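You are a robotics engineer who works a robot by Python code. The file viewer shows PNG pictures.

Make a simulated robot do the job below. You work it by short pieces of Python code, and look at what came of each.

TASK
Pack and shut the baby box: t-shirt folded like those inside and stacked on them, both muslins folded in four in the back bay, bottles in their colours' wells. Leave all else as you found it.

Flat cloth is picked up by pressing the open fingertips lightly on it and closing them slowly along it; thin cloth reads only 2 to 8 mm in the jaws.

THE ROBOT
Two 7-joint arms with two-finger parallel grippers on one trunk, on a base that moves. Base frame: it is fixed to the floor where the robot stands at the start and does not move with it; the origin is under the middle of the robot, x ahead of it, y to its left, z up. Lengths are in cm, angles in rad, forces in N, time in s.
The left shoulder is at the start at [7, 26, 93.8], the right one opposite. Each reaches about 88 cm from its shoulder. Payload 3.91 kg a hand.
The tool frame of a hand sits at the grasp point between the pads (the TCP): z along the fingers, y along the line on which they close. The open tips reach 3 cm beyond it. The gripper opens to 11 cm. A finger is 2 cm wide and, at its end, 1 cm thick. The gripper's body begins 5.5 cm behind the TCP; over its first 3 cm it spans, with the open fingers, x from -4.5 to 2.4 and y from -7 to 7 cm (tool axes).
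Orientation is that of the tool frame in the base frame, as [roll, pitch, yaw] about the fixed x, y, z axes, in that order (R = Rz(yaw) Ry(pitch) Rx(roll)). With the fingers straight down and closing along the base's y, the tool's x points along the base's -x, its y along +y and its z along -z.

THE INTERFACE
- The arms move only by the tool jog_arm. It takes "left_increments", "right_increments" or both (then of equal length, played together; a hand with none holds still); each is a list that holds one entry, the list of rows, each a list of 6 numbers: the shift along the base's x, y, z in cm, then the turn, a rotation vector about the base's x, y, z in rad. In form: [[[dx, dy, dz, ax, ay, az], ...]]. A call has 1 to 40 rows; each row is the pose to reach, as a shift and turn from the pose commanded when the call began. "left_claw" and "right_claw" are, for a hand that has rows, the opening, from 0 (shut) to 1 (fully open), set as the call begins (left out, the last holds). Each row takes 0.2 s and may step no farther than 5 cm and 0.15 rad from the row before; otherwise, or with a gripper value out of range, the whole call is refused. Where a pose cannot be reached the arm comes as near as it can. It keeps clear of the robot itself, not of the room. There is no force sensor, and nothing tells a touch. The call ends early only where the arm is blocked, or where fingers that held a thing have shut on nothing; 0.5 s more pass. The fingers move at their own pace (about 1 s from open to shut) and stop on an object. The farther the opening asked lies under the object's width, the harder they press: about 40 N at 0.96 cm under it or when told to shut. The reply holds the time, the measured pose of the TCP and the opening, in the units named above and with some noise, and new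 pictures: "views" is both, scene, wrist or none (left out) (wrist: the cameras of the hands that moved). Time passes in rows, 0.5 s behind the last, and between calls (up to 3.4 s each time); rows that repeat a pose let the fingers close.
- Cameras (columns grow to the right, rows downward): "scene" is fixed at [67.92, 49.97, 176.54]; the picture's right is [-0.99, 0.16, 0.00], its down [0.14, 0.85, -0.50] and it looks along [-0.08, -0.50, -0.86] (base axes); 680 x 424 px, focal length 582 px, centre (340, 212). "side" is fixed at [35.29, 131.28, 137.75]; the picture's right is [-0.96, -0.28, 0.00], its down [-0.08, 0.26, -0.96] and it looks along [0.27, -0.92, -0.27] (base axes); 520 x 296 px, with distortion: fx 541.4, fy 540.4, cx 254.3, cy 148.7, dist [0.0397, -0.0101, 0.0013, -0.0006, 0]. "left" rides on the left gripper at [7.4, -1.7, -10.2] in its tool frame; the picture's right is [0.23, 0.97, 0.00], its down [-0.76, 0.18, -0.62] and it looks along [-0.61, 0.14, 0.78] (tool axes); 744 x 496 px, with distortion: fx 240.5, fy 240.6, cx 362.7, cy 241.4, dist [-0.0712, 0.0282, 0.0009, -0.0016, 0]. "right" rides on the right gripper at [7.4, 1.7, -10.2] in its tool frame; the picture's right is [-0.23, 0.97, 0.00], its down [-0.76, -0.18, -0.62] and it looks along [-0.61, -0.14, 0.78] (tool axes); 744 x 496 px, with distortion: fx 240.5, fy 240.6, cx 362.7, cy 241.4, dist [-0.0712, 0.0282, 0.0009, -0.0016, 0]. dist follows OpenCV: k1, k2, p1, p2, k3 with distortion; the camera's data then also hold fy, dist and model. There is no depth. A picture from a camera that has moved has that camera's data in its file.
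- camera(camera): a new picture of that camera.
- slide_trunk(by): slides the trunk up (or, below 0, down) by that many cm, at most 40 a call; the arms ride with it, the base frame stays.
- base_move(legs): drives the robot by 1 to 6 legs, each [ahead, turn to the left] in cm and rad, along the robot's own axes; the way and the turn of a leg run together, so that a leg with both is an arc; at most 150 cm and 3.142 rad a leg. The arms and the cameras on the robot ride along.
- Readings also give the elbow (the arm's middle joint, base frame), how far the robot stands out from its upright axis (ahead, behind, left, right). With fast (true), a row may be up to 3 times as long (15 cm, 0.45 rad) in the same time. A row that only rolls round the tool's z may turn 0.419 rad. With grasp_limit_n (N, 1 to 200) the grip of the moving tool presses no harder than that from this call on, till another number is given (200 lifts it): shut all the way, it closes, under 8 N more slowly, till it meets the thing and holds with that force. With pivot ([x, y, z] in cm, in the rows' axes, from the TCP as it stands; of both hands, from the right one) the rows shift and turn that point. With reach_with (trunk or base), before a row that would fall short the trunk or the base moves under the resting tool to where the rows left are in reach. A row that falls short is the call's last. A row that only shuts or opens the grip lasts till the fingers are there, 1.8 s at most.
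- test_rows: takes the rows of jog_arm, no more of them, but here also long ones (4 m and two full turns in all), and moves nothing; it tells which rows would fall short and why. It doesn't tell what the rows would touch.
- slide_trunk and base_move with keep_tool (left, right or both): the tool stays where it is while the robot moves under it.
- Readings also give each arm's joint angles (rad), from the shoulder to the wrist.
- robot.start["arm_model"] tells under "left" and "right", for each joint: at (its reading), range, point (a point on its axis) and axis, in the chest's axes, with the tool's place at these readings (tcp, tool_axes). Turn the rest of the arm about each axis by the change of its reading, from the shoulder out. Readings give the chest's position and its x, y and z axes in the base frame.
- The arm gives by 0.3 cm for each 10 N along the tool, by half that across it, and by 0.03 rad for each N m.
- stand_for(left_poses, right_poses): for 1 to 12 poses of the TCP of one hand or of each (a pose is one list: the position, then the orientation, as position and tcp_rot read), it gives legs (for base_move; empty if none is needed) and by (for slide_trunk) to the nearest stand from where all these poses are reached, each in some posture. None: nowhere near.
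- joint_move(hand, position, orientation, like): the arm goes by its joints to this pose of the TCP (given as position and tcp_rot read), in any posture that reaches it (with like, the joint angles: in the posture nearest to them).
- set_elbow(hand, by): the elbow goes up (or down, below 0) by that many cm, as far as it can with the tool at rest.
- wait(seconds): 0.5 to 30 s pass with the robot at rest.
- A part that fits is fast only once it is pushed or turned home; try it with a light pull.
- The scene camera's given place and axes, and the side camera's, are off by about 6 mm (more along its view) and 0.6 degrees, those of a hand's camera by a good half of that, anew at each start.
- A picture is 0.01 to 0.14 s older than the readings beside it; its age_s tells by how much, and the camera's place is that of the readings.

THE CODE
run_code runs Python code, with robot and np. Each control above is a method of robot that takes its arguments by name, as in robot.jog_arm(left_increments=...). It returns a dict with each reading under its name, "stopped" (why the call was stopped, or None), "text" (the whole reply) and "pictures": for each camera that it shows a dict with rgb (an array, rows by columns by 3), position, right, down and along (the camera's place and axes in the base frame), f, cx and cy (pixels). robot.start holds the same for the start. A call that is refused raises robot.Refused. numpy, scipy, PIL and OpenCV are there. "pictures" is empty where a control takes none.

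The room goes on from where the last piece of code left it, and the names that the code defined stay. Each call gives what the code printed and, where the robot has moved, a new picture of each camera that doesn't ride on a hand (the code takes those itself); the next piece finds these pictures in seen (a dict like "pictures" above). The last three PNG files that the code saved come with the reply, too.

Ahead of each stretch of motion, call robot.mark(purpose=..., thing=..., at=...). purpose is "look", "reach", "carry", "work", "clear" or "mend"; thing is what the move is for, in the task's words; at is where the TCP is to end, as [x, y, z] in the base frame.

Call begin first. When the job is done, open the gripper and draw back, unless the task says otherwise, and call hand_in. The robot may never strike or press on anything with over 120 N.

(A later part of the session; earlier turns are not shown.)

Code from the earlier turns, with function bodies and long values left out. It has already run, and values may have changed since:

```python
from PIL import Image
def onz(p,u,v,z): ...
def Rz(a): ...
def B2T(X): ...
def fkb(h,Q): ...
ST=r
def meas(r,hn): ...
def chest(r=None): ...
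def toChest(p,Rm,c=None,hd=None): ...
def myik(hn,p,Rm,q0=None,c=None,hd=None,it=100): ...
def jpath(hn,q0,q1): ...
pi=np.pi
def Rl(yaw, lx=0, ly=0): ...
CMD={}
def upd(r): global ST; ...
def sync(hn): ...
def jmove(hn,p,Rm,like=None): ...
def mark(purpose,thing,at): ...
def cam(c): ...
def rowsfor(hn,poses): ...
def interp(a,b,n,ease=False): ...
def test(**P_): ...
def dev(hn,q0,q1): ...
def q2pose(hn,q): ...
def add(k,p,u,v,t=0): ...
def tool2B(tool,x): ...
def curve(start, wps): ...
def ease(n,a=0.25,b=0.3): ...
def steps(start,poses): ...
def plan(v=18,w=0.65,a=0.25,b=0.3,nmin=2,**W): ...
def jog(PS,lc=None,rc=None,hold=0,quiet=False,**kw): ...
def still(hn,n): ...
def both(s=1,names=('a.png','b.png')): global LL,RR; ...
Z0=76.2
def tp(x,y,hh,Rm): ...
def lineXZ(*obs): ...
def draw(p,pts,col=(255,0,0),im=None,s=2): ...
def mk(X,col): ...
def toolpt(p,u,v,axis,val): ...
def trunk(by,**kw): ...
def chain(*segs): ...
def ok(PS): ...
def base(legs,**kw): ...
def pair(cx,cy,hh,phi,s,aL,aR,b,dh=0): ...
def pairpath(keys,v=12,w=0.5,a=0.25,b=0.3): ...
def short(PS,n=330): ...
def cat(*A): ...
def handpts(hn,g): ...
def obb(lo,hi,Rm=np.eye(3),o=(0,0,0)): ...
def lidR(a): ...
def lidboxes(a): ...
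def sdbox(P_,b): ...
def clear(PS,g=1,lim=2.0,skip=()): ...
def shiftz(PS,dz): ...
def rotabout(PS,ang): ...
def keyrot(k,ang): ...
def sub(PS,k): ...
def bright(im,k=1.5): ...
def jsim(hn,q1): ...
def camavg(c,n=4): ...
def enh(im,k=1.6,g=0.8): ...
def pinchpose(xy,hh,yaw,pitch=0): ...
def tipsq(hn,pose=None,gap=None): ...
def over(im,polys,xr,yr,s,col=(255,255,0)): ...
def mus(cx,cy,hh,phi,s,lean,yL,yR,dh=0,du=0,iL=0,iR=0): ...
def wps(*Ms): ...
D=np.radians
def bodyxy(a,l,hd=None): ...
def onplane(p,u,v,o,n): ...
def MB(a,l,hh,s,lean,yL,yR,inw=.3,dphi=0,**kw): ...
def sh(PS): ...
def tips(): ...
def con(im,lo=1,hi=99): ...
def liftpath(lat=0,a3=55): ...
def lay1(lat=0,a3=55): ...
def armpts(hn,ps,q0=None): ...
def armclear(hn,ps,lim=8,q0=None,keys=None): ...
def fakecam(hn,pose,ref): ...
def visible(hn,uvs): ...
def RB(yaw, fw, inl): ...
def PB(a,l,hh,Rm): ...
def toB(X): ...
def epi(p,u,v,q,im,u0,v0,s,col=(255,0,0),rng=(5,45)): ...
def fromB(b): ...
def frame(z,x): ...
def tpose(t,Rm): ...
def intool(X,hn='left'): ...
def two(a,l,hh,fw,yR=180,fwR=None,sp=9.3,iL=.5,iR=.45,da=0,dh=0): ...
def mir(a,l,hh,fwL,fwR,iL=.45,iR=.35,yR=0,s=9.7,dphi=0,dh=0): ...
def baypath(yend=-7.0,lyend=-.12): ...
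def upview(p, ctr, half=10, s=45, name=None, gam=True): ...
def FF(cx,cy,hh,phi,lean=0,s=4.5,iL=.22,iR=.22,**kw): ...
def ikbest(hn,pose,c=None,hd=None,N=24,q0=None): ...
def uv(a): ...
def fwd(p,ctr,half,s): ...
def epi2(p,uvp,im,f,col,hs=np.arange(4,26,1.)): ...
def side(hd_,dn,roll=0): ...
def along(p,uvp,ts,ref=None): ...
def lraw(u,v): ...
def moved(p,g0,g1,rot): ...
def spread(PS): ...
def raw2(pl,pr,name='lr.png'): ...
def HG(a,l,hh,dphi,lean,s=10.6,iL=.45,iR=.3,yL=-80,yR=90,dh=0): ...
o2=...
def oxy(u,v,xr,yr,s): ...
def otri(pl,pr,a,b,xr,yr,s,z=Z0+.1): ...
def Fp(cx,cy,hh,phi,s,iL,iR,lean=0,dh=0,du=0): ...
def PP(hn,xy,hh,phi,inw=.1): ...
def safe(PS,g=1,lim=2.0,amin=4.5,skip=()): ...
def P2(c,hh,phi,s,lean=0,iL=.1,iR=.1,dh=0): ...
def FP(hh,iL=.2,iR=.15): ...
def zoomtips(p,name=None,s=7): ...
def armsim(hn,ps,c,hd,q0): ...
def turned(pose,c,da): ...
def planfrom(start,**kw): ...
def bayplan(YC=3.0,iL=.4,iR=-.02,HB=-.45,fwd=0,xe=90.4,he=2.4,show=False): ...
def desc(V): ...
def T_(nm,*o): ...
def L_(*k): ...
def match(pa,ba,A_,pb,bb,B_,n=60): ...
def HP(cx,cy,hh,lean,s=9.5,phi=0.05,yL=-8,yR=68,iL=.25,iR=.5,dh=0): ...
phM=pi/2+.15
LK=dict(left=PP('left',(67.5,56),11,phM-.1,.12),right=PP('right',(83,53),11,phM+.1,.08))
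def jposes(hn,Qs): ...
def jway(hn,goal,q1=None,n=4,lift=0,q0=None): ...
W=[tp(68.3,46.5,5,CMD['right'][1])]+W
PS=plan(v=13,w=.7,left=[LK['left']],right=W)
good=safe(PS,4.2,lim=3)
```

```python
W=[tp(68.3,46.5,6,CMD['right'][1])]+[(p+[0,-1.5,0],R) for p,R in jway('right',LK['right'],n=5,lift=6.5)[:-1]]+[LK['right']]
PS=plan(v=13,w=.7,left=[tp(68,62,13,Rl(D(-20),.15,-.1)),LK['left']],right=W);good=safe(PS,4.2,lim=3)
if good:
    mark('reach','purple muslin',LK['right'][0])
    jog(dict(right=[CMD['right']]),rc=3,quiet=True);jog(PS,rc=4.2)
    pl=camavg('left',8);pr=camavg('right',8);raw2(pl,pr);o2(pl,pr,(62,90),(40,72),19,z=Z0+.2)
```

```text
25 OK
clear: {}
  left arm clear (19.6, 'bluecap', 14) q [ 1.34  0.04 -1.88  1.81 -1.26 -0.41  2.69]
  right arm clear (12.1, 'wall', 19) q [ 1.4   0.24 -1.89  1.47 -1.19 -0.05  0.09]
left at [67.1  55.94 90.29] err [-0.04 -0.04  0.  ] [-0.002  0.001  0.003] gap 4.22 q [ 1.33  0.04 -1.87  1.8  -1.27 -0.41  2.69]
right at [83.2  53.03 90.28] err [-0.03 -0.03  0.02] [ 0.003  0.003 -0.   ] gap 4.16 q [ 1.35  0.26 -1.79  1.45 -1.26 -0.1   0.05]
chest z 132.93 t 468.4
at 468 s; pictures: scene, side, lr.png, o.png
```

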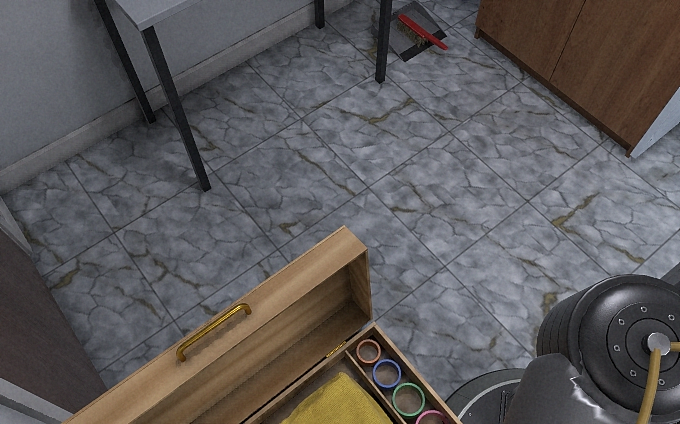

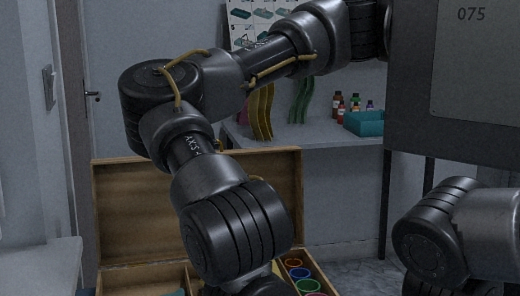

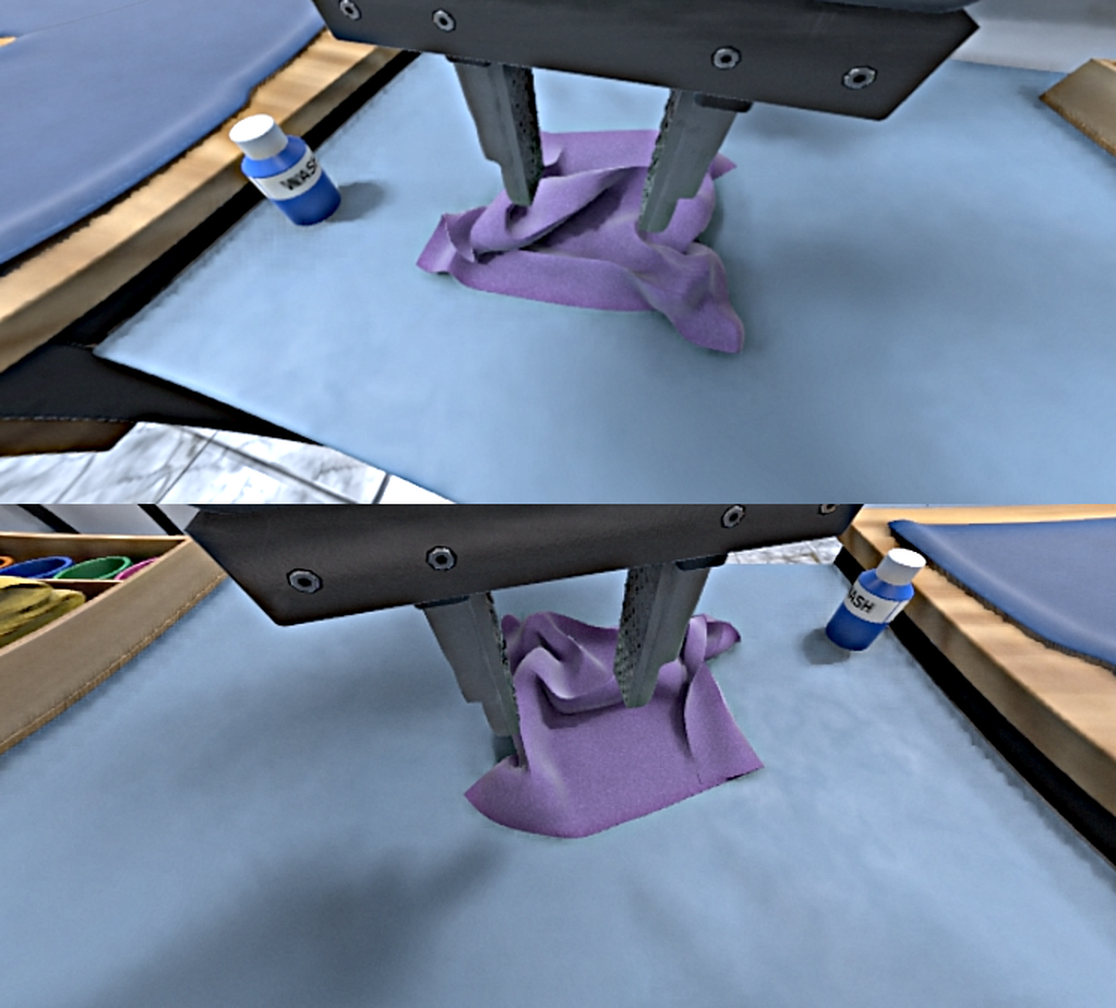

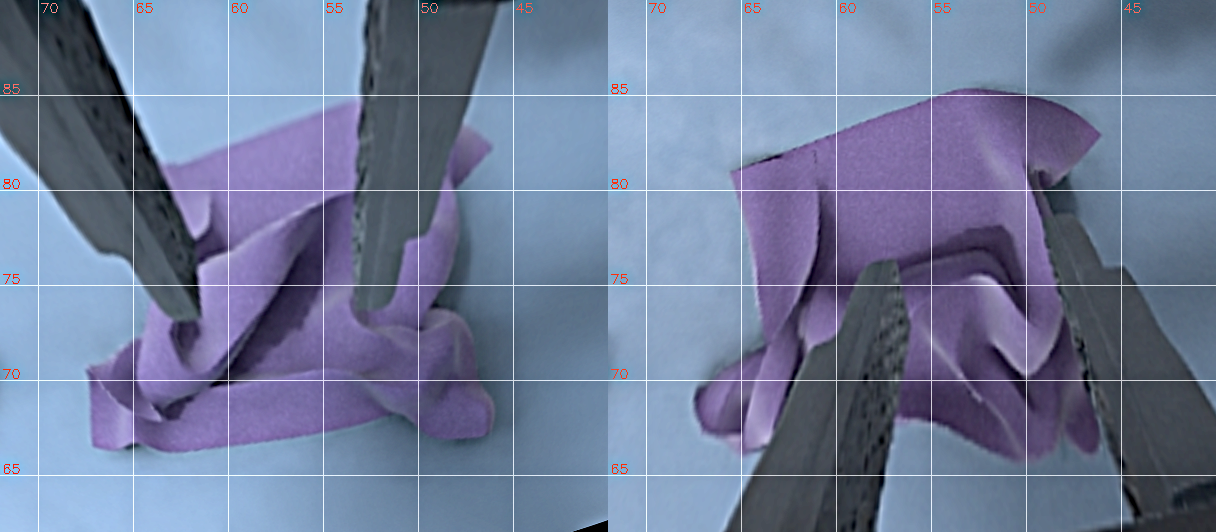

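```python
pl=camavg('left',14);pr=camavg('right',14)
a,bl=upview(pl,(68,57,77),13,44);b,br=upview(pr,(81,56,77),13,44)
Image.fromarray(a[250:900]).save('l.png');Image.fromarray(b[150:900]).save('r.png')
c,_=upview(pr,(80,63,77),4.5,70);d,_=upview(pl,(68,65,77),4.5,70);Image.fromarray(np.hstack([d,c])).save('z.png')
```

```text
at 468 s; pictures: l.png, r.png, z.png
```

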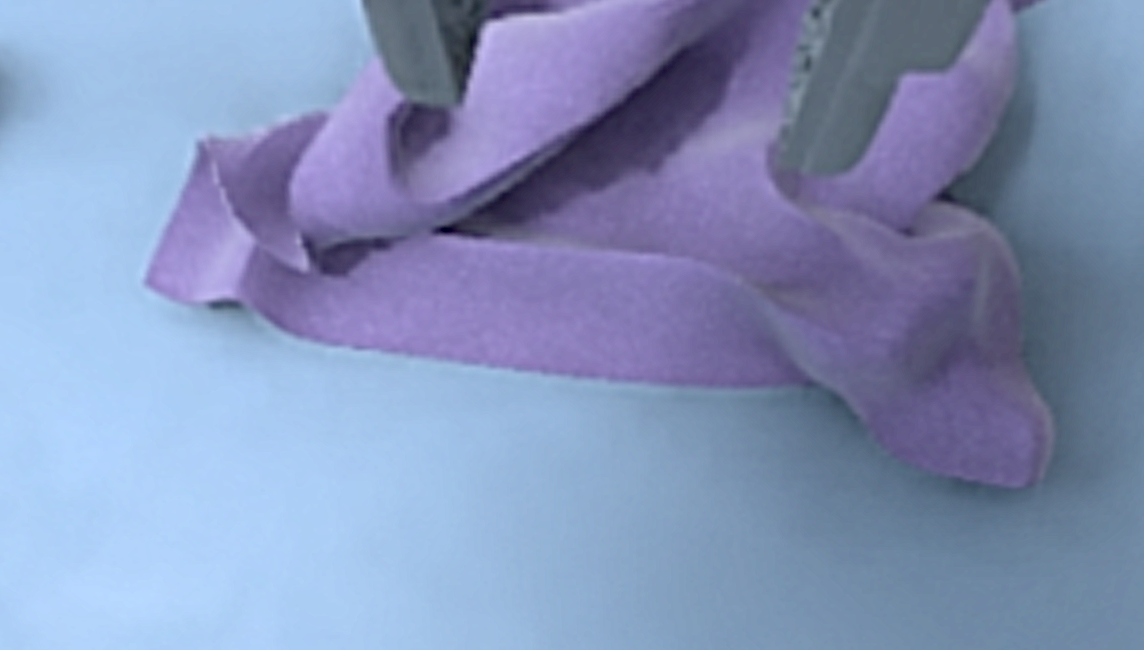

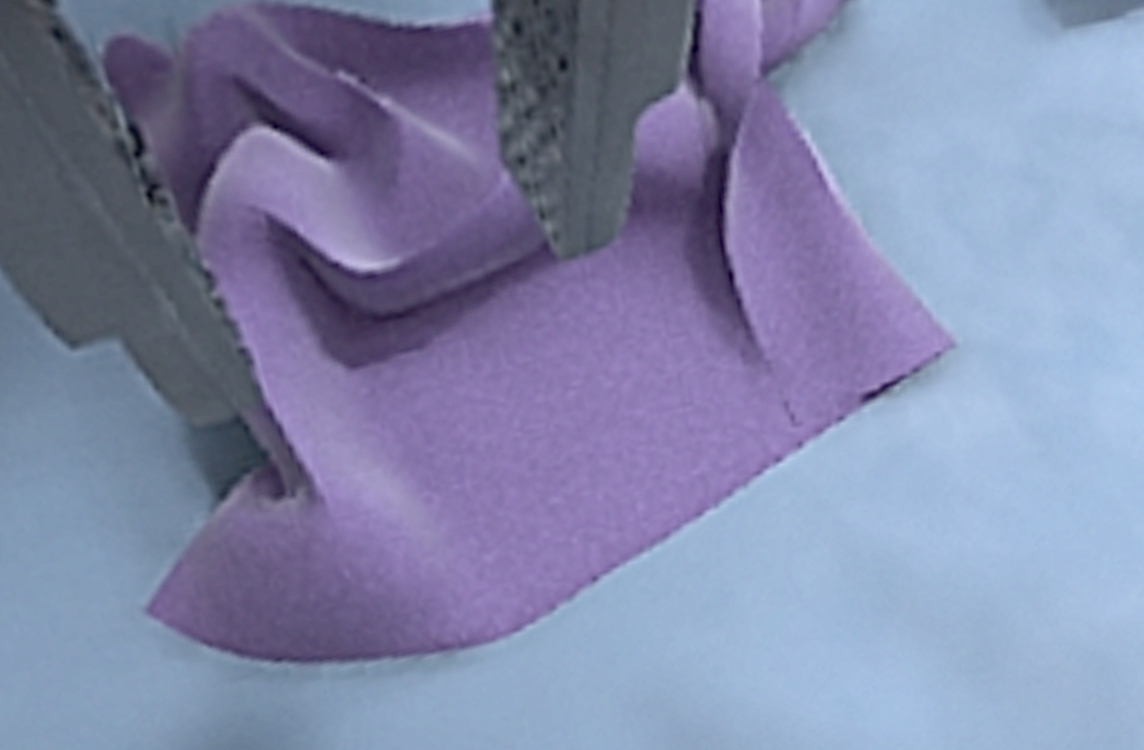

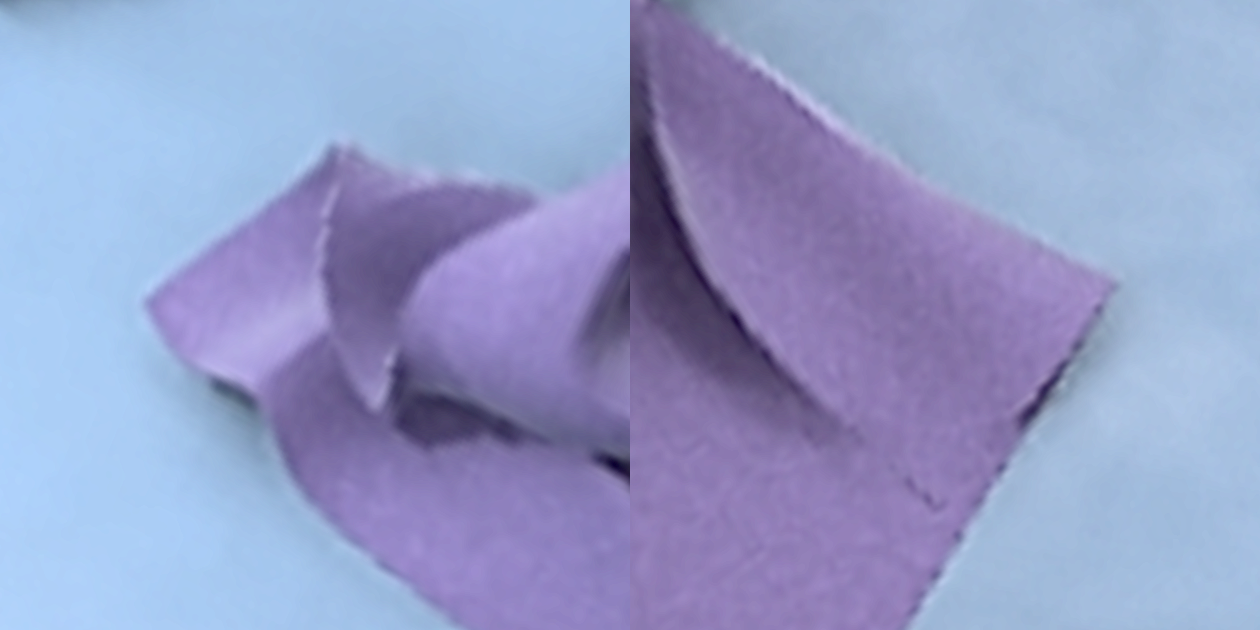

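```python
def oarc(p,back,pts,z):
    P_=np.array([B2T(onz(p,*back(*a),zz)) for a,zz in zip(pts,z)]);d=np.r_[0,np.cumsum(np.linalg.norm(np.diff(P_,axis=0),axis=1))];return P_,d
Pf,df=oarc(pr,br,[(148,610+150),(210,647+150),(290,660+150),(440,650+150),(520,627+150),(660,540+150),(810,440+150),(957,345+150),(797,425+150)],[76.3]*8+[76.45]);print(Pf.round(1),df.round(1))
Pn,dn=oarc(pl,bl,[(146,283+250),(195,303+250),(238,300+250),(265,325+250),(310,342+250),(450,362+250),(640,383+250),(812,384+250)],[76.3,76.6,77.2,76.6,76.3,76.3,76.3,76.3]);print(Pn.round(1),dn.round(1))
mf=np.array([np.interp(12.65,df,Pf[:,k]) for k in(0,1)]);mn=np.array([np.interp(12.55,dn,Pn[:,k]) for k in(0,1)]);print(mf,mn)
cF=mf+1.65*uv(D(199));cN=mn+1.6*uv(D(5))
qa=tipsq('left',PP('left',cN,0,D(95),.15),4.2)+tipsq('right',PP('right',cF,0,D(109),.1),4.2)
o2(pl,pr,(62,90),(42,70),21,z=Z0+.1,pa=qa)
```

```text
[[82.9 46.1 76.3]
 [84.  47.3 76.3]
 [84.7 48.9 76.3]
 [85.2 52.1 76.3]
 [85.1 53.8 76.3]
 [84.  57.3 76.3]
 [82.5 61.3 76.3]
 [80.9 65.6 76.3]
 [82.1 61.1 76.4]] [ 0.   1.7  3.4  6.6  8.4 12.  16.4 20.9 25.6]
[[66.6 67.1 76.3]
 [66.3 65.6 76.6]
 [66.4 64.4 77.2]
 [66.2 63.9 76.6]
 [66.2 62.8 76.3]
 [66.6 59.5 76.3]
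 [67.2 55.2 76.3]
 [68.3 51.4 76.3]] [ 0.   1.5  2.9  3.8  4.8  8.2 12.6 16.5]
[83.75633686 57.86445242] [67.23924495 55.18309137]
at 468 s; pictures: o.png
```

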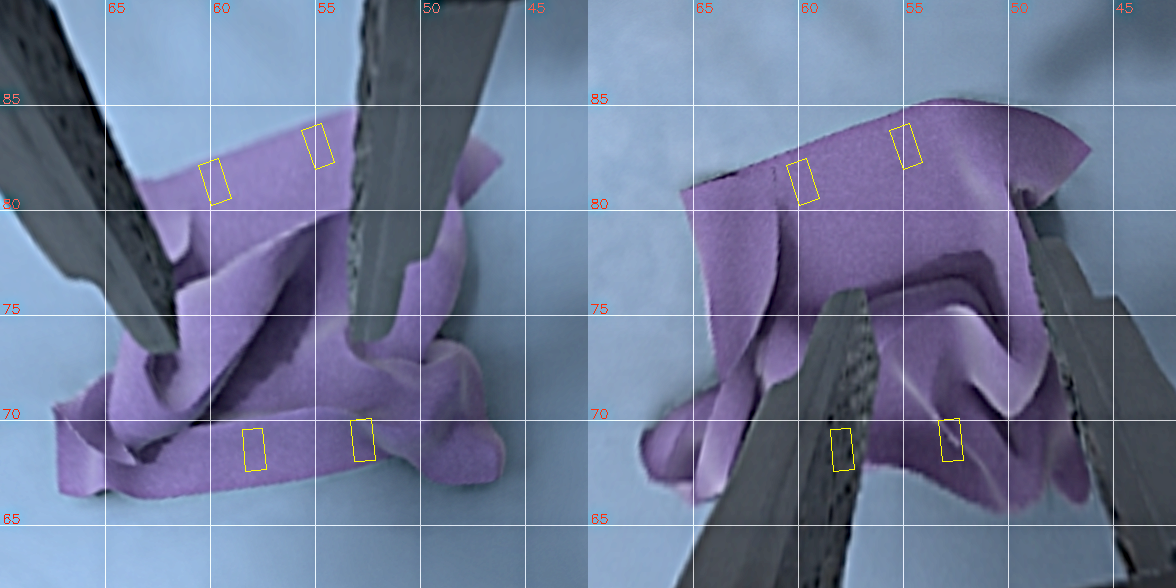

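```python
cN=mn+1.6*uv(D(10))+[0,.1]
def MP(hh): return dict(left=PP('left',cN,hh,D(99),.15),right=PP('right',cF,hh,D(109),.1))
PS=plan(v=8,**wps(MP(3),MP(-.42)))
if safe(PS,4.2,lim=3):
    mark('reach','purple muslin',MP(0)['right'][0]);jog(PS)
    pl=camavg('left',3);pr=camavg('right',3);z1=np.vstack([zoomtips(pl,s=5)[:400],zoomtips(pr,s=5)[:400]])
    Image.fromarray(z1).save('z.png');raw2(pl,pr)
```

```text
11 OK
clear: {}
  left arm clear (17.9, 'bluecap', 11) q [ 1.    0.05 -1.77  1.45 -1.14 -0.65  2.36]
  right arm clear (9.6, 'green', 11) q [ 1.16  0.01 -1.9   0.87 -1.09 -0.01 -0.32]
left at [68.33 55.45 79.26] err [-0.04 -0.04  0.37] [-0.001 -0.004 -0.001] gap 4.22 q [ 1.12  0.   -1.97  1.49 -1.03 -0.54  2.48]
right at [82.39 57.44 79.26] err [-0.09  0.02  0.4 ] [ 0.003 -0.005  0.   ] gap 4.16 q [ 1.18  0.01 -1.92  0.9  -1.08 -0.   -0.29]
chest z 132.85 t 470.9
at 471 s; pictures: scene, side, z.png, lr.png
```

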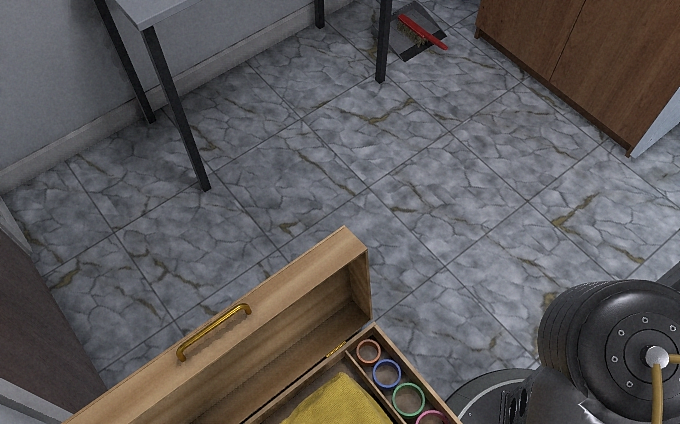

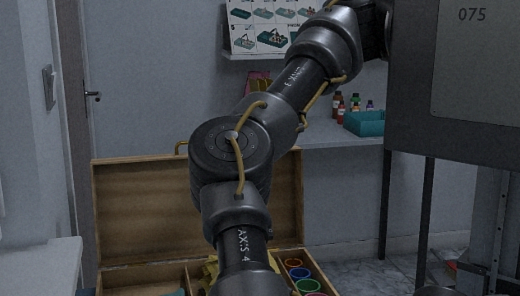

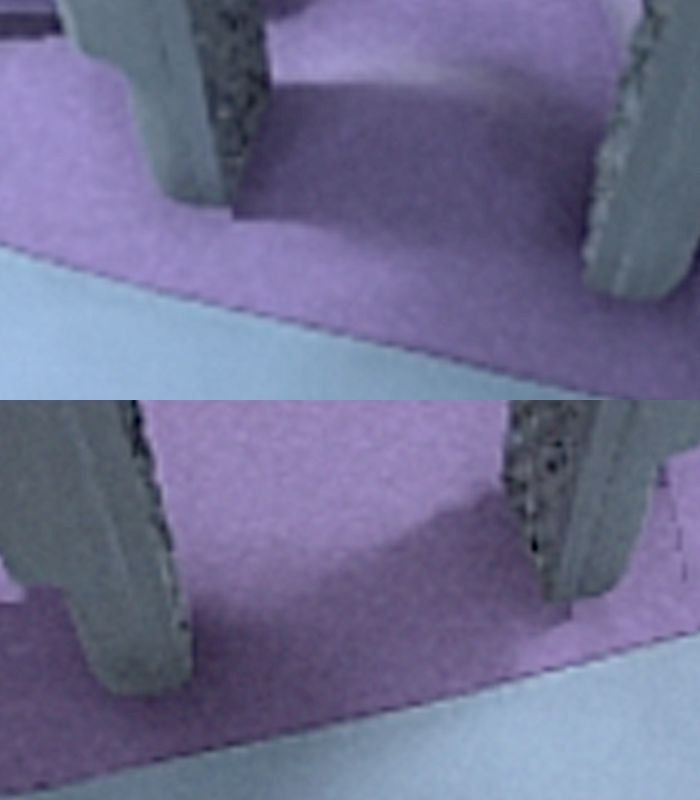

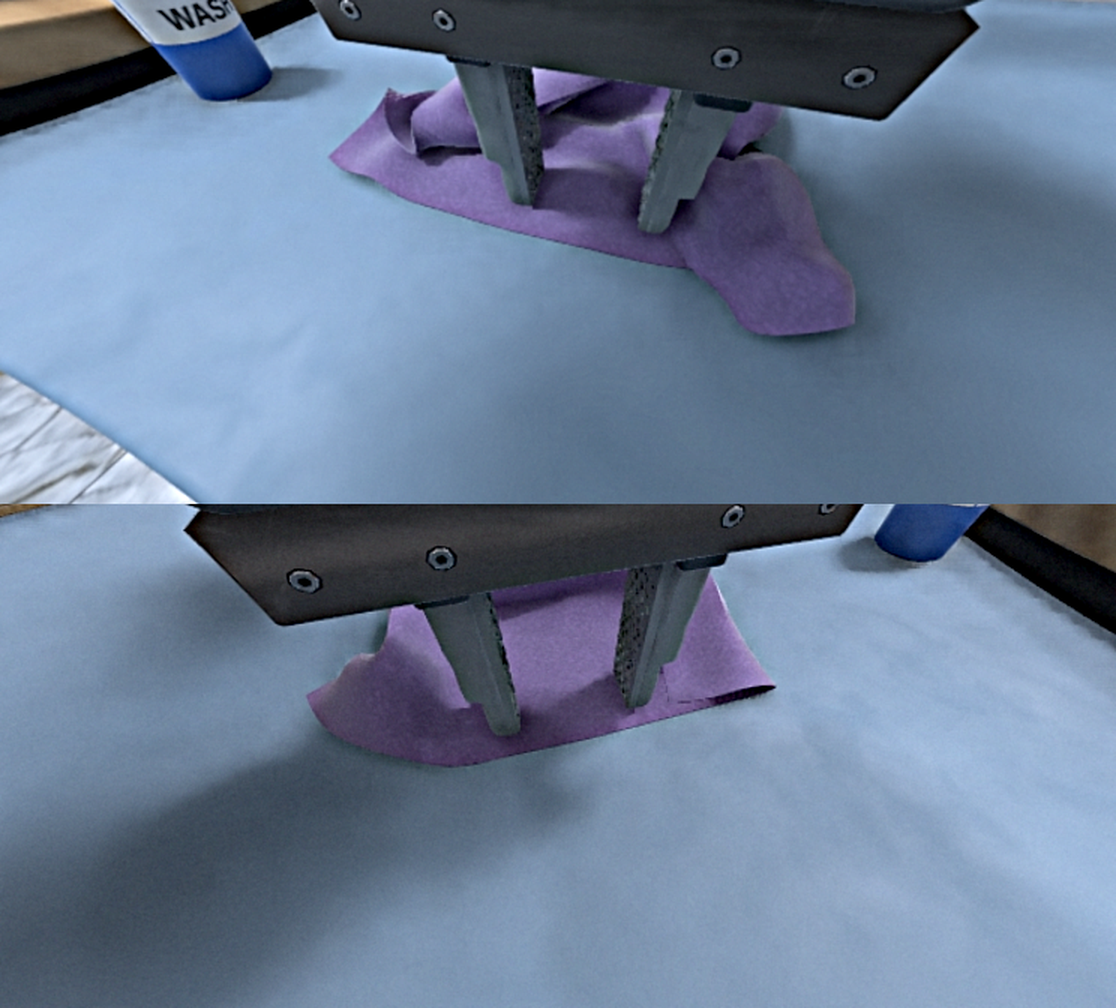

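```python
jog({h_:[CMD[h_]] for h_ in CMD},lc=0,rc=0,grasp_limit_n=7.8)
def layplan(SC,ph,sg=1,ln=(.45,.5,.6,.7),s=10.75):
    e=uv(ph)*sg
    lf=[P2((76,56.5),6,1.72,8.6,0,.18,.12),P2((77,57.5),12.5,1.65,10.3,sg*.1,.2,.15),P2(SC+6.5*e,14,ph,s,sg*ln[0],.2,.15)]
    ld=[P2(SC+4.6*e,10.3,ph,s,sg*ln[1],.2,.15),P2(SC-1*e,5.3,ph,s,sg*ln[2],.15,.15),P2(SC-6.3*e,1.4,ph,s,sg*ln[3],.1,.1)]
    return lf,ld
for SC,ph,sg,ln in [(np.array([79,59.]),1.45,1,(.35,.4,.45,.5)),(np.array([79,56.]),1.5,-1,(.3,.35,.4,.45)),(np.array([78,59.]),.3,1,(.45,.5,.6,.7))]:
    lf,ld=layplan(SC,ph,sg,ln);print(SC,ph,sg);safe(chain(dict(v=11,**wps(*lf)),dict(v=9,**wps(*ld))),.2,lim=3)
```

```text
left at [68.36 55.32 79.28] err [-0.01 -0.17  0.39] [-0.006 -0.003  0.002] gap 0.19 q [ 1.13 -0.   -1.99  1.48 -1.02 -0.53  2.49]
right at [82.38 57.49 79.25] err [-0.1   0.07  0.39] [ 0.005 -0.01   0.002] gap 0.26 q [ 1.18  0.01 -1.92  0.9  -1.08 -0.01 -0.29]
chest z 132.96 t 474.3
[79. 59.] 1.45 1
31 l r30 the arm would meet the robot's body
clear: {}
  left arm clear (18.1, 'bluecap', 1) q [ 1.1  -0.4  -2.22  1.3  -1.47 -0.63  2.76]
  right arm clear (8.2, 'orange', 31) q [ 0.92  0.62 -1.55  1.47 -0.6  -0.31 -0.22]
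[79. 56.] 1.5 -1
31 r r23 joint 3 at its end (1 is at the shoulder)
clear: {('right', 'sill'): (3.0, 26.0, (8.2, 1.9, -11.0)), ('right', 'green'): (2.7, 31.0, (2.2, 2.5, -5.7)), ('right', 'pink'): (1.7, 31.0, (2.2, -5.0, -7.7))}
  left arm clear (5.1, 'bluecap', 31) q [ 1.06  0.27 -1.69  1.21 -1.    0.07  1.67]
  right arm clear (9.7, 'green', 1) q [ 1.33 -0.3  -2.57  0.45 -0.84  1.2   0.44]
[78. 59.] 0.3 1
42 r r21 joint 3, 5 at its end (1 is at the shoulder)
clear: {}
  left arm clear (8.7, 'bluecap', 37) q [ 0.79  0.53 -1.79  1.74  0.03 -0.87 -0.07]
  right arm clear (9.7, 'green', 1) q [ 1.16 -0.27 -2.57  1.7  -1.47 -0.95  2.89]
at 474 s; pictures: scene, side
```

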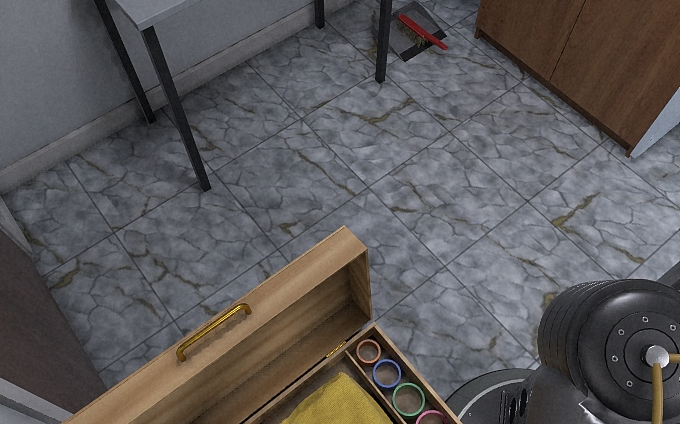

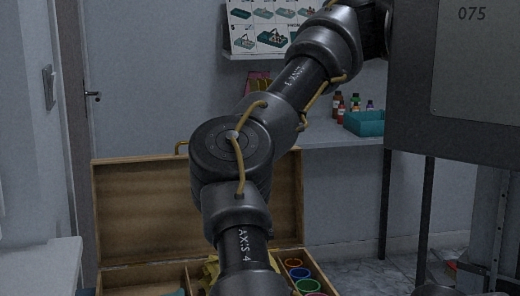

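```python
def layplan(SC,ph,ln=(.35,.4,.45,.5),s=10.75,iL=.25):
    e=uv(ph)
    lf=[P2((76,57.5),6,1.7,8.6,0,.18,.12),P2((77.3,60.5),12.5,1.55,10.3,.15,.2,.15),P2(SC+6.5*e,14,ph,s,ln[0],iL,.15)]
    ld=[P2(SC+4.6*e,10.3,ph,s,ln[1],iL,.15),P2(SC-1*e,5.3,ph,s,ln[2],iL,.15),P2(SC-6.3*e,1.4,ph,s,ln[3],iL,.1)]
    return lf,ld
for SC,ph,ln,iL_ in [(np.array([78.5,62.]),1.3,(.35,.4,.45,.5),.2),(np.array([78.5,62.]),1.3,(.35,.4,.45,.5),.05),(np.array([78.5,62.]),1.2,(.35,.4,.5,.55),.1)]:
    lf,ld=layplan(SC,ph,ln,iL=iL_);print(SC,ph);safe(chain(dict(v=11,**wps(*lf)),dict(v=9,**wps(*ld))),.2,lim=3)
    M=P2(SC-1.2*uv(ph),0,ph-pi/2,4.8,0,.15,.2);print([ikbest(h_,M[h_])[:2] for h_ in M])
```

```text
[78.5 62. ] 1.3
31 OK
clear: {}
  left arm clear (16.0, 'bluecap', 22) q [ 1.06 -0.15 -2.1   1.53 -1.47 -0.95  2.62]
  right arm clear (9.7, 'green', 1) q [ 0.9   0.58 -1.55  1.52 -0.57 -0.47 -0.05]
[(0.18, array([ 0.82, -0.23, -0.34,  0.43, -0.8 , -1.25, -1.37])), (0.36, array([ 0.91,  0.22, -1.51,  1.39, -1.1 , -0.68,  1.88]))]
[78.5 62. ] 1.3
31 OK
clear: {}
  left arm clear (16.5, 'bluecap', 22) q [ 1.11 -0.24 -2.16  1.43 -1.46 -0.74  2.57]
  right arm clear (9.7, 'green', 1) q [ 0.9   0.58 -1.55  1.52 -0.57 -0.47 -0.05]
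[(0.18, array([ 0.82, -0.23, -0.34,  0.43, -0.8 , -1.25, -1.37])), (0.36, array([ 0.91,  0.22, -1.51,  1.39, -1.1 , -0.68,  1.88]))]
[78.5 62. ] 1.2
33 OK
clear: {}
  left arm clear (15.6, 'bluecap', 24) q [ 1.1  -0.19 -2.18  1.51 -1.47 -0.89  2.55]
  right arm clear (9.7, 'green', 1) q [ 0.84  0.61 -1.55  1.61 -0.46 -0.59 -0.02]
[(0.16, array([ 0.82, -0.25, -0.31,  0.42, -0.7 , -1.29, -1.56])), (0.33, array([ 0.89,  0.2 , -1.48,  1.38, -1.13, -0.73,  1.98]))]
at 474 s; pictures: scene, side
```

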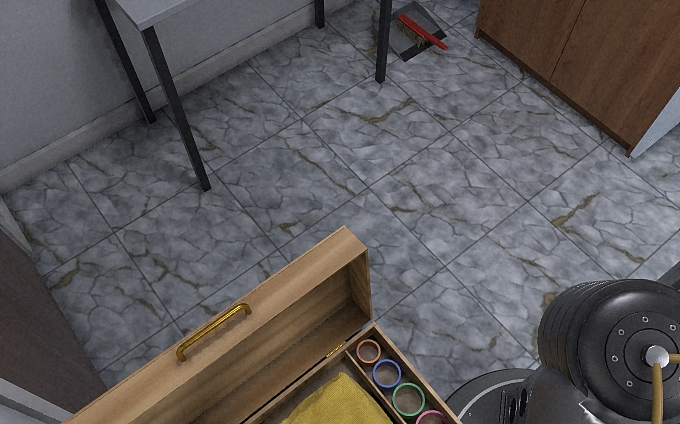

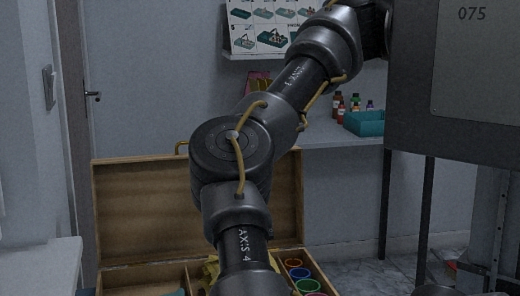

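```python
SC=np.array([78.5,61.5]);ph1=1.3;e1=uv(ph1)
lf,ld=layplan(SC,ph1,(.35,.4,.45,.48),s=10.6,iL=.15)
PS=plan(v=11,**wps(*lf))
if safe(PS,.2,lim=3):
    mark('work','purple muslin',lf[-1]['right'][0]);jog(PS,lc=0,rc=0,grasp_limit_n=25)
    pl=camavg('left',4);pr=camavg('right',4);raw2(pl,pr)
```

```text
17 OK
clear: {}
  left arm clear (18.1, 'bluecap', 1) q [ 1.49  0.14 -2.02  1.78 -1.25 -0.54  2.31]
  right arm clear (9.7, 'green', 1) q [ 1.3   0.27 -1.6   1.17 -0.99 -0.14  0.23]
left at [69.36 69.71 92.97] err [ 0.02 -0.01 -0.02] [-0.003 -0.001  0.001] gap 0.19 q [ 1.52  0.13 -2.07  1.79 -1.21 -0.52  2.33]
right at [90.62 63.74 93.03] err [ 0.04 -0.09  0.04] [ 0.004 -0.001 -0.003] gap 0.22 q [ 1.3   0.28 -1.59  1.2  -0.99 -0.16  0.24]
chest z 132.85 t 478.2
at 479 s; pictures: scene, side, lr.png
```

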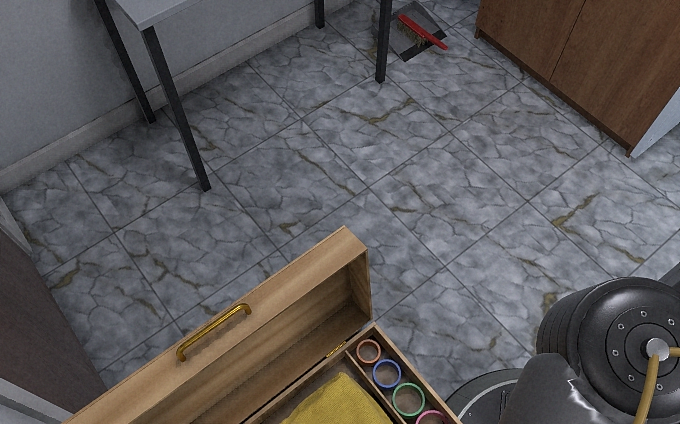

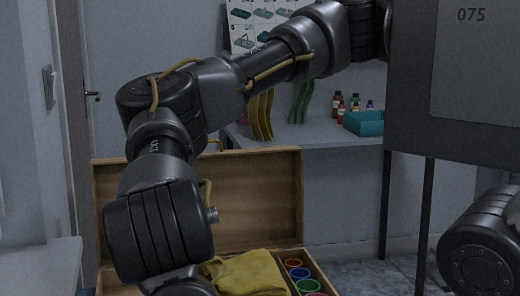

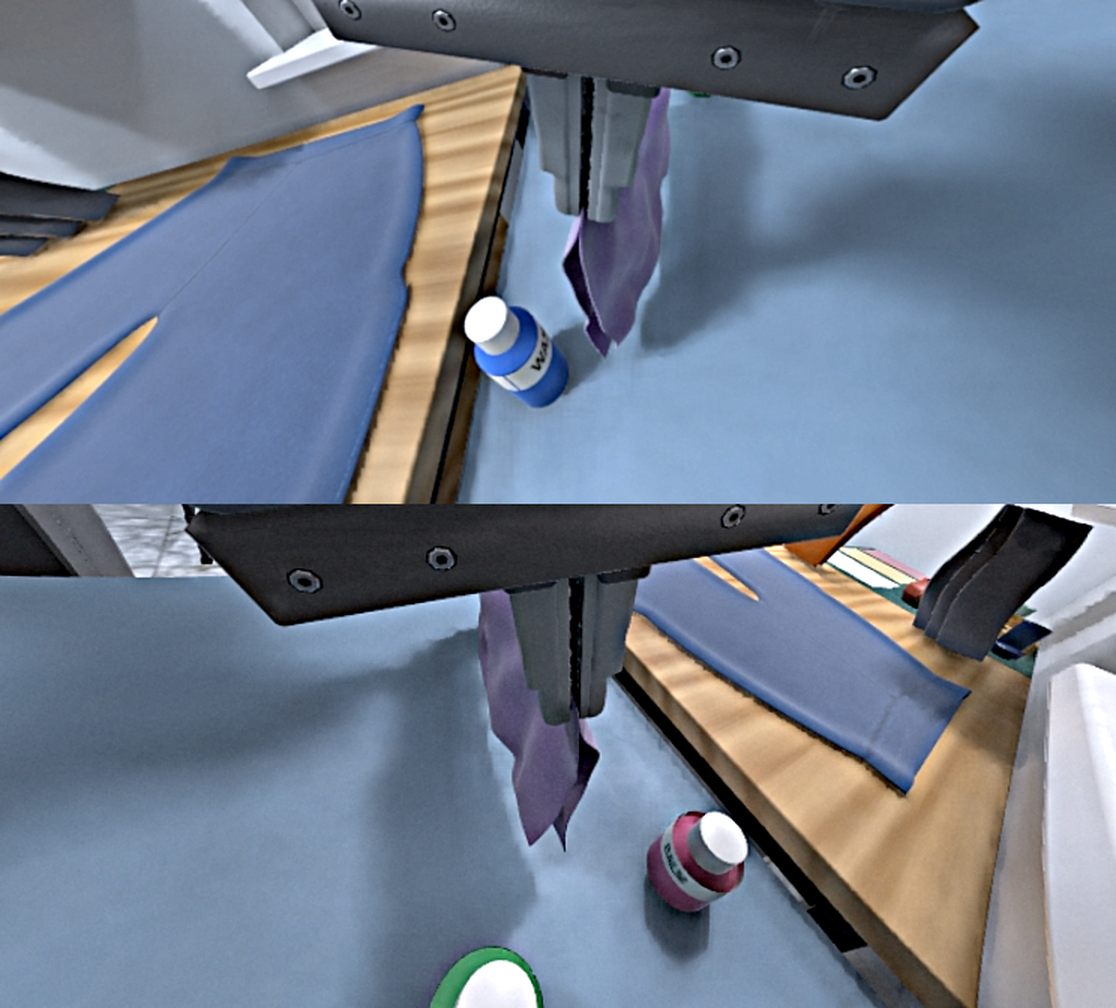

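```python
lf,ld=layplan(SC,ph1,(.35,.4,.45,.48),s=10.85,iL=.15)
PS=plan(v=9,**wps(*ld))
if safe(PS,.2,lim=3):
    mark('work','purple muslin',ld[-1]['right'][0]);jog(PS)
    pl=camavg('left',3);pr=camavg('right',3);raw2(pl,pr)
```

```text
14 OK
clear: {}
  left arm clear (16.5, 'bluecap', 5) q [ 1.08 -0.18 -2.12  1.52 -1.46 -0.87  2.62]
  right arm clear (10.2, 'orange', 14) q [ 0.9   0.58 -1.55  1.53 -0.6  -0.47 -0.04]
left at [65.61 57.06 80.21] err [ 0.   -0.04 -0.02] [-0.002 -0.002 -0.001] gap 0.19 q [ 1.15 -0.24 -2.24  1.54 -1.37 -0.78  2.67]
right at [87.15 51.1  80.31] err [-0.01 -0.02  0.06] [ 0.002 -0.005 -0.003] gap 0.22 q [ 0.98  0.58 -1.7   1.54 -0.53 -0.45  0.04]
chest z 132.91 t 482.1
at 482 s; pictures: scene, side, lr.png
```

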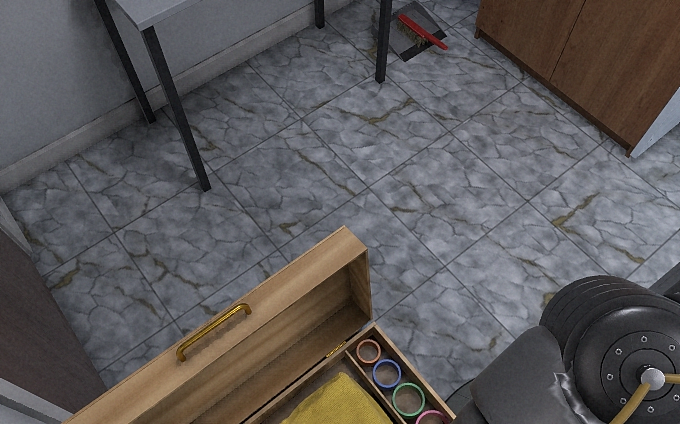

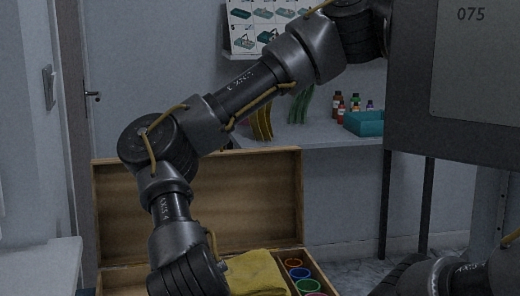

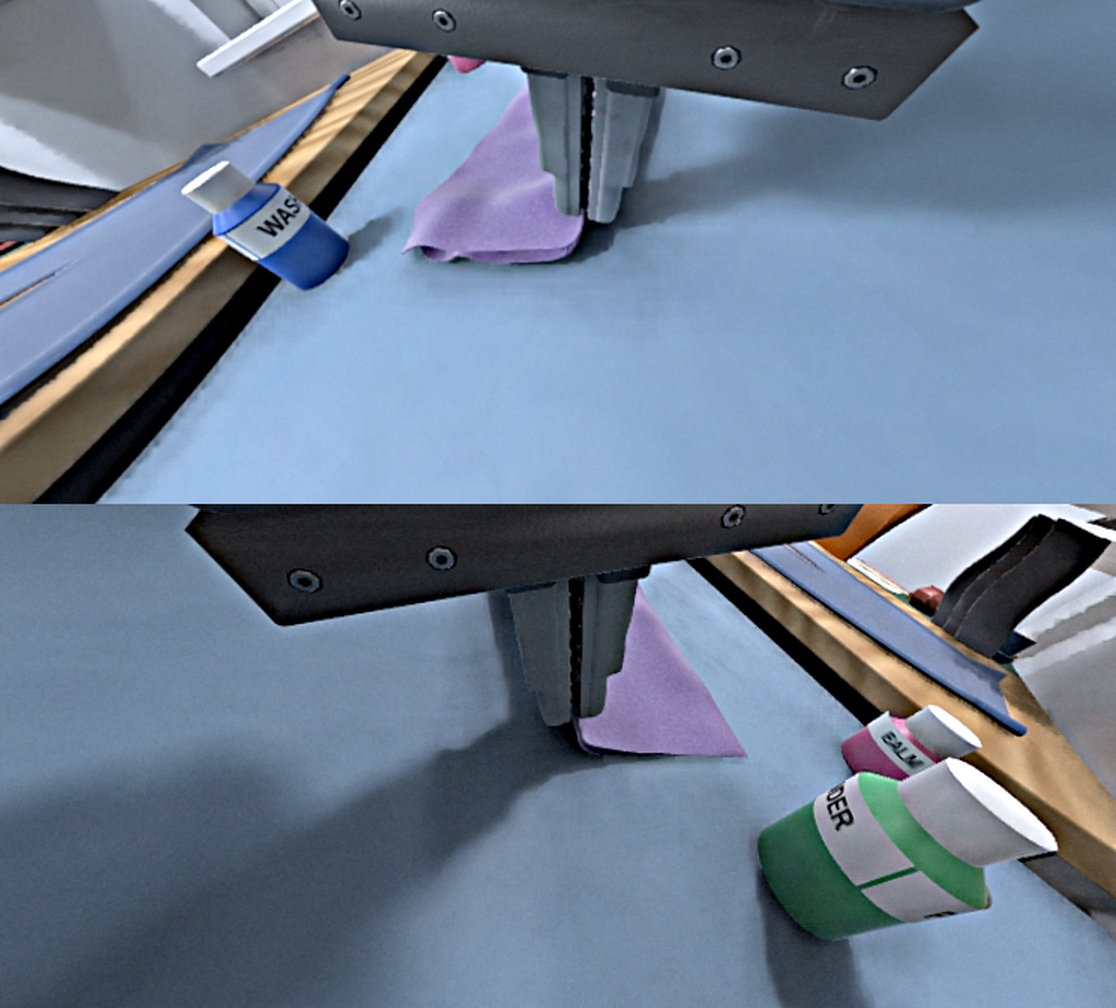

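```python
SC2=SC-1.2*e1;phF=ph1-pi/2
up1=[dict(left=(CMD['left'][0]+[0,-.8,3.5],CMD['left'][1]),right=(CMD['right'][0]+[0,-1.5,3.5],CMD['right'][1])),P2(SC2-[1,1],11,ph1-.7,9.5,.15,.2,.2),P2(SC2,11,phF,6.5,0,.15,.25)]
PS=plan(v=14,w=.7,**wps(*up1))
if safe(PS,1.6,lim=3):
    mark('clear','purple muslin',up1[-1]['right'][0])
    jog({h_:[CMD[h_]] for h_ in CMD},lc=1.6,rc=1.6,quiet=True)
    jog(PS)
    pl=camavg('left',6);pr=camavg('right',6);raw2(pl,pr);o2(pl,pr,(62,95),(46,76),19,z=Z0+.2)
```

```text
21 OK
clear: {}
  left arm clear (15.3, 'bluecap', 12) q [ 1.42 -0.13 -2.04  0.84 -1.12  0.32  0.1 ]
  right arm clear (10.4, 'orange', 1) q [ 1.23  0.29 -1.72  1.83 -1.23 -0.57  2.4 ]
left at [79.96 67.03 90.16] err [-0.08 -0.01 -0.01] [0.003 0.003 0.002] gap 1.6 q [ 1.48 -0.15 -2.23  0.93 -0.94  0.44  0.26]
right at [76.24 53.37 90.12] err [-0.    0.01  0.01] [-0.003 -0.005  0.001] gap 1.6 q [ 1.25  0.28 -1.75  1.83 -1.22 -0.56  2.41]
chest z 132.89 t 488.2
at 488 s; pictures: scene, side, lr.png, o.png
```

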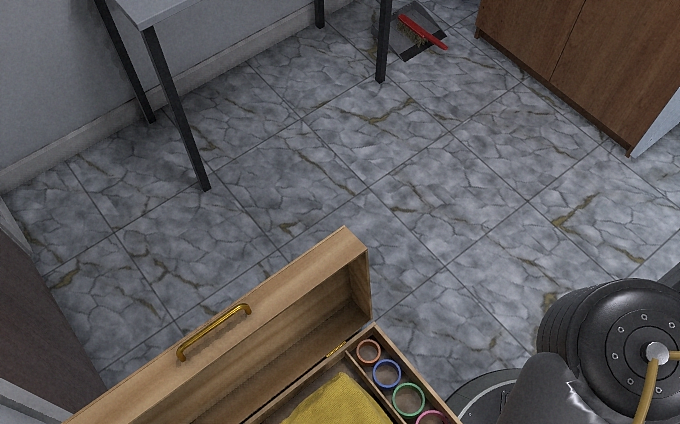

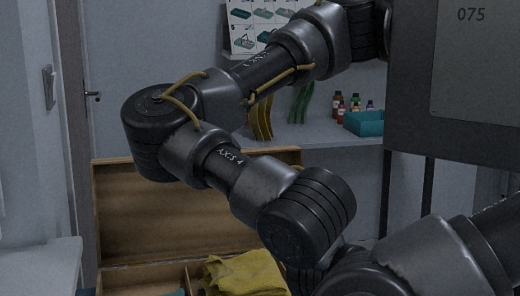

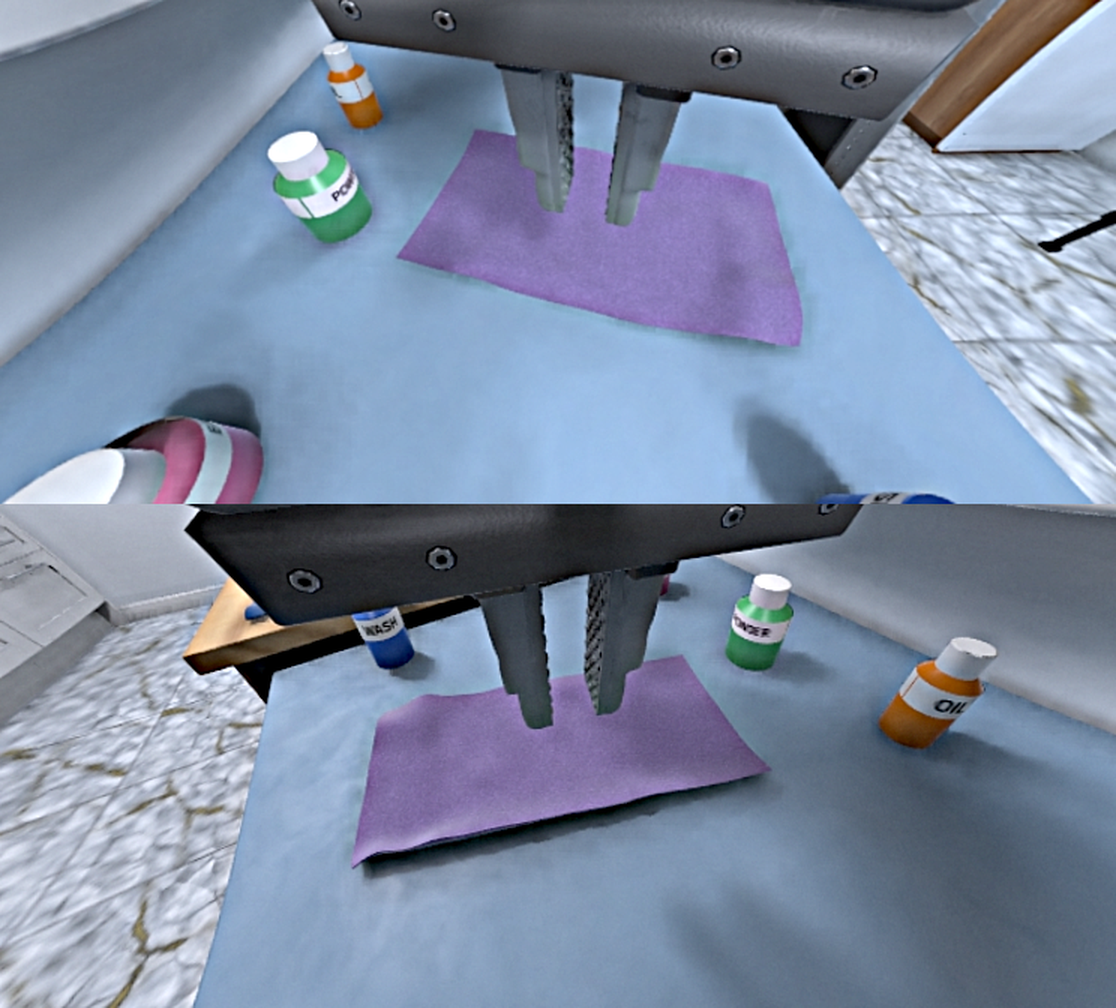

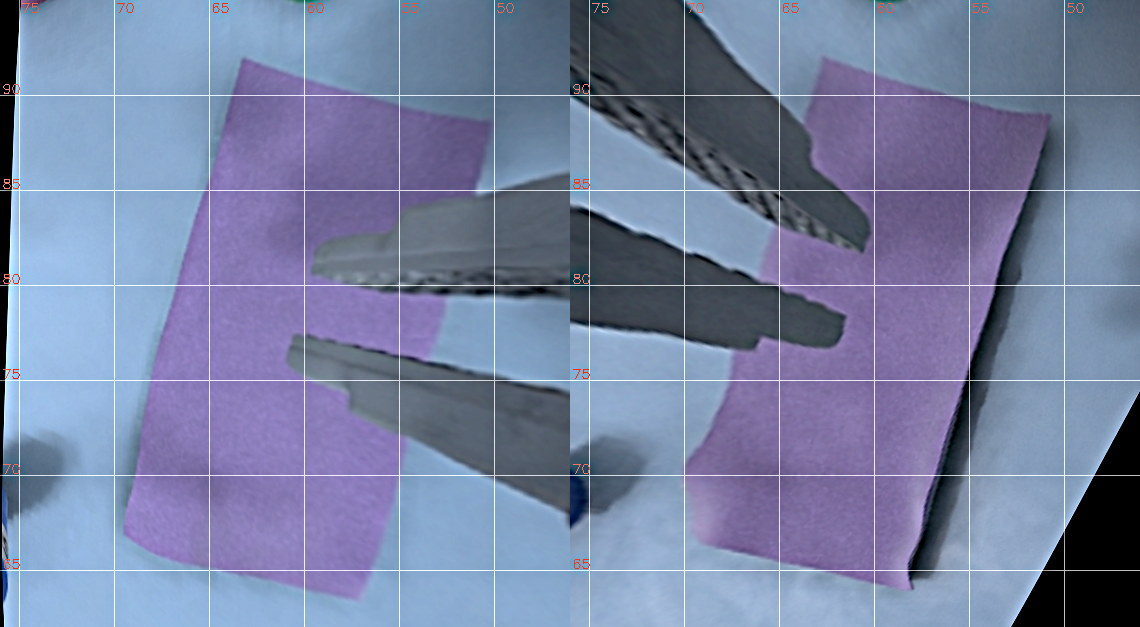

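```python
phF=-.255;cL=np.array([78.83,64.4]);cR=np.array([76.73,56.0])
def FP(hh,iL=.1,iR=.34): return dict(left=PP('left',cL,hh,phF,iL),right=PP('right',cR,hh,phF,iR))
PS=plan(v=8,**wps(FP(3),FP(-.42)));safe(PS,5.5,lim=4)
c0,hd0=chest()
for dz in (0,-5): print(dz,[ikbest(h_,FP(0)[h_],c0+[0,0,dz],hd0,q0=np.array(ST[h_+'_joint angles']))[:2] for h_ in CMD])
```

```text
10 OK
clear: {'hands': (4.2, 10.0)}
  left arm clear (11.5, 'bluecap', 10) q [ 1.15 -0.29 -2.14  0.46 -1.01  0.28 -0.02]
  right arm clear (13.5, 'wall', 1) q [ 0.94  0.31 -1.67  1.54 -0.84 -0.72  1.86]
0 [(0.12, array([ 1.14, -0.28, -2.01,  0.41, -1.08,  0.19, -0.12])), (0.52, array([ 0.79,  0.32, -1.41,  1.54, -0.95, -0.82,  1.7 ]))]
-5 [(0.25, array([ 1.22, -0.15, -1.81,  0.73, -1.2 ,  0.01, -0.03])), (0.37, array([ 0.97,  0.33, -1.53,  1.67, -1.09, -0.76,  2.01]))]
at 488 s; pictures: scene, side
```

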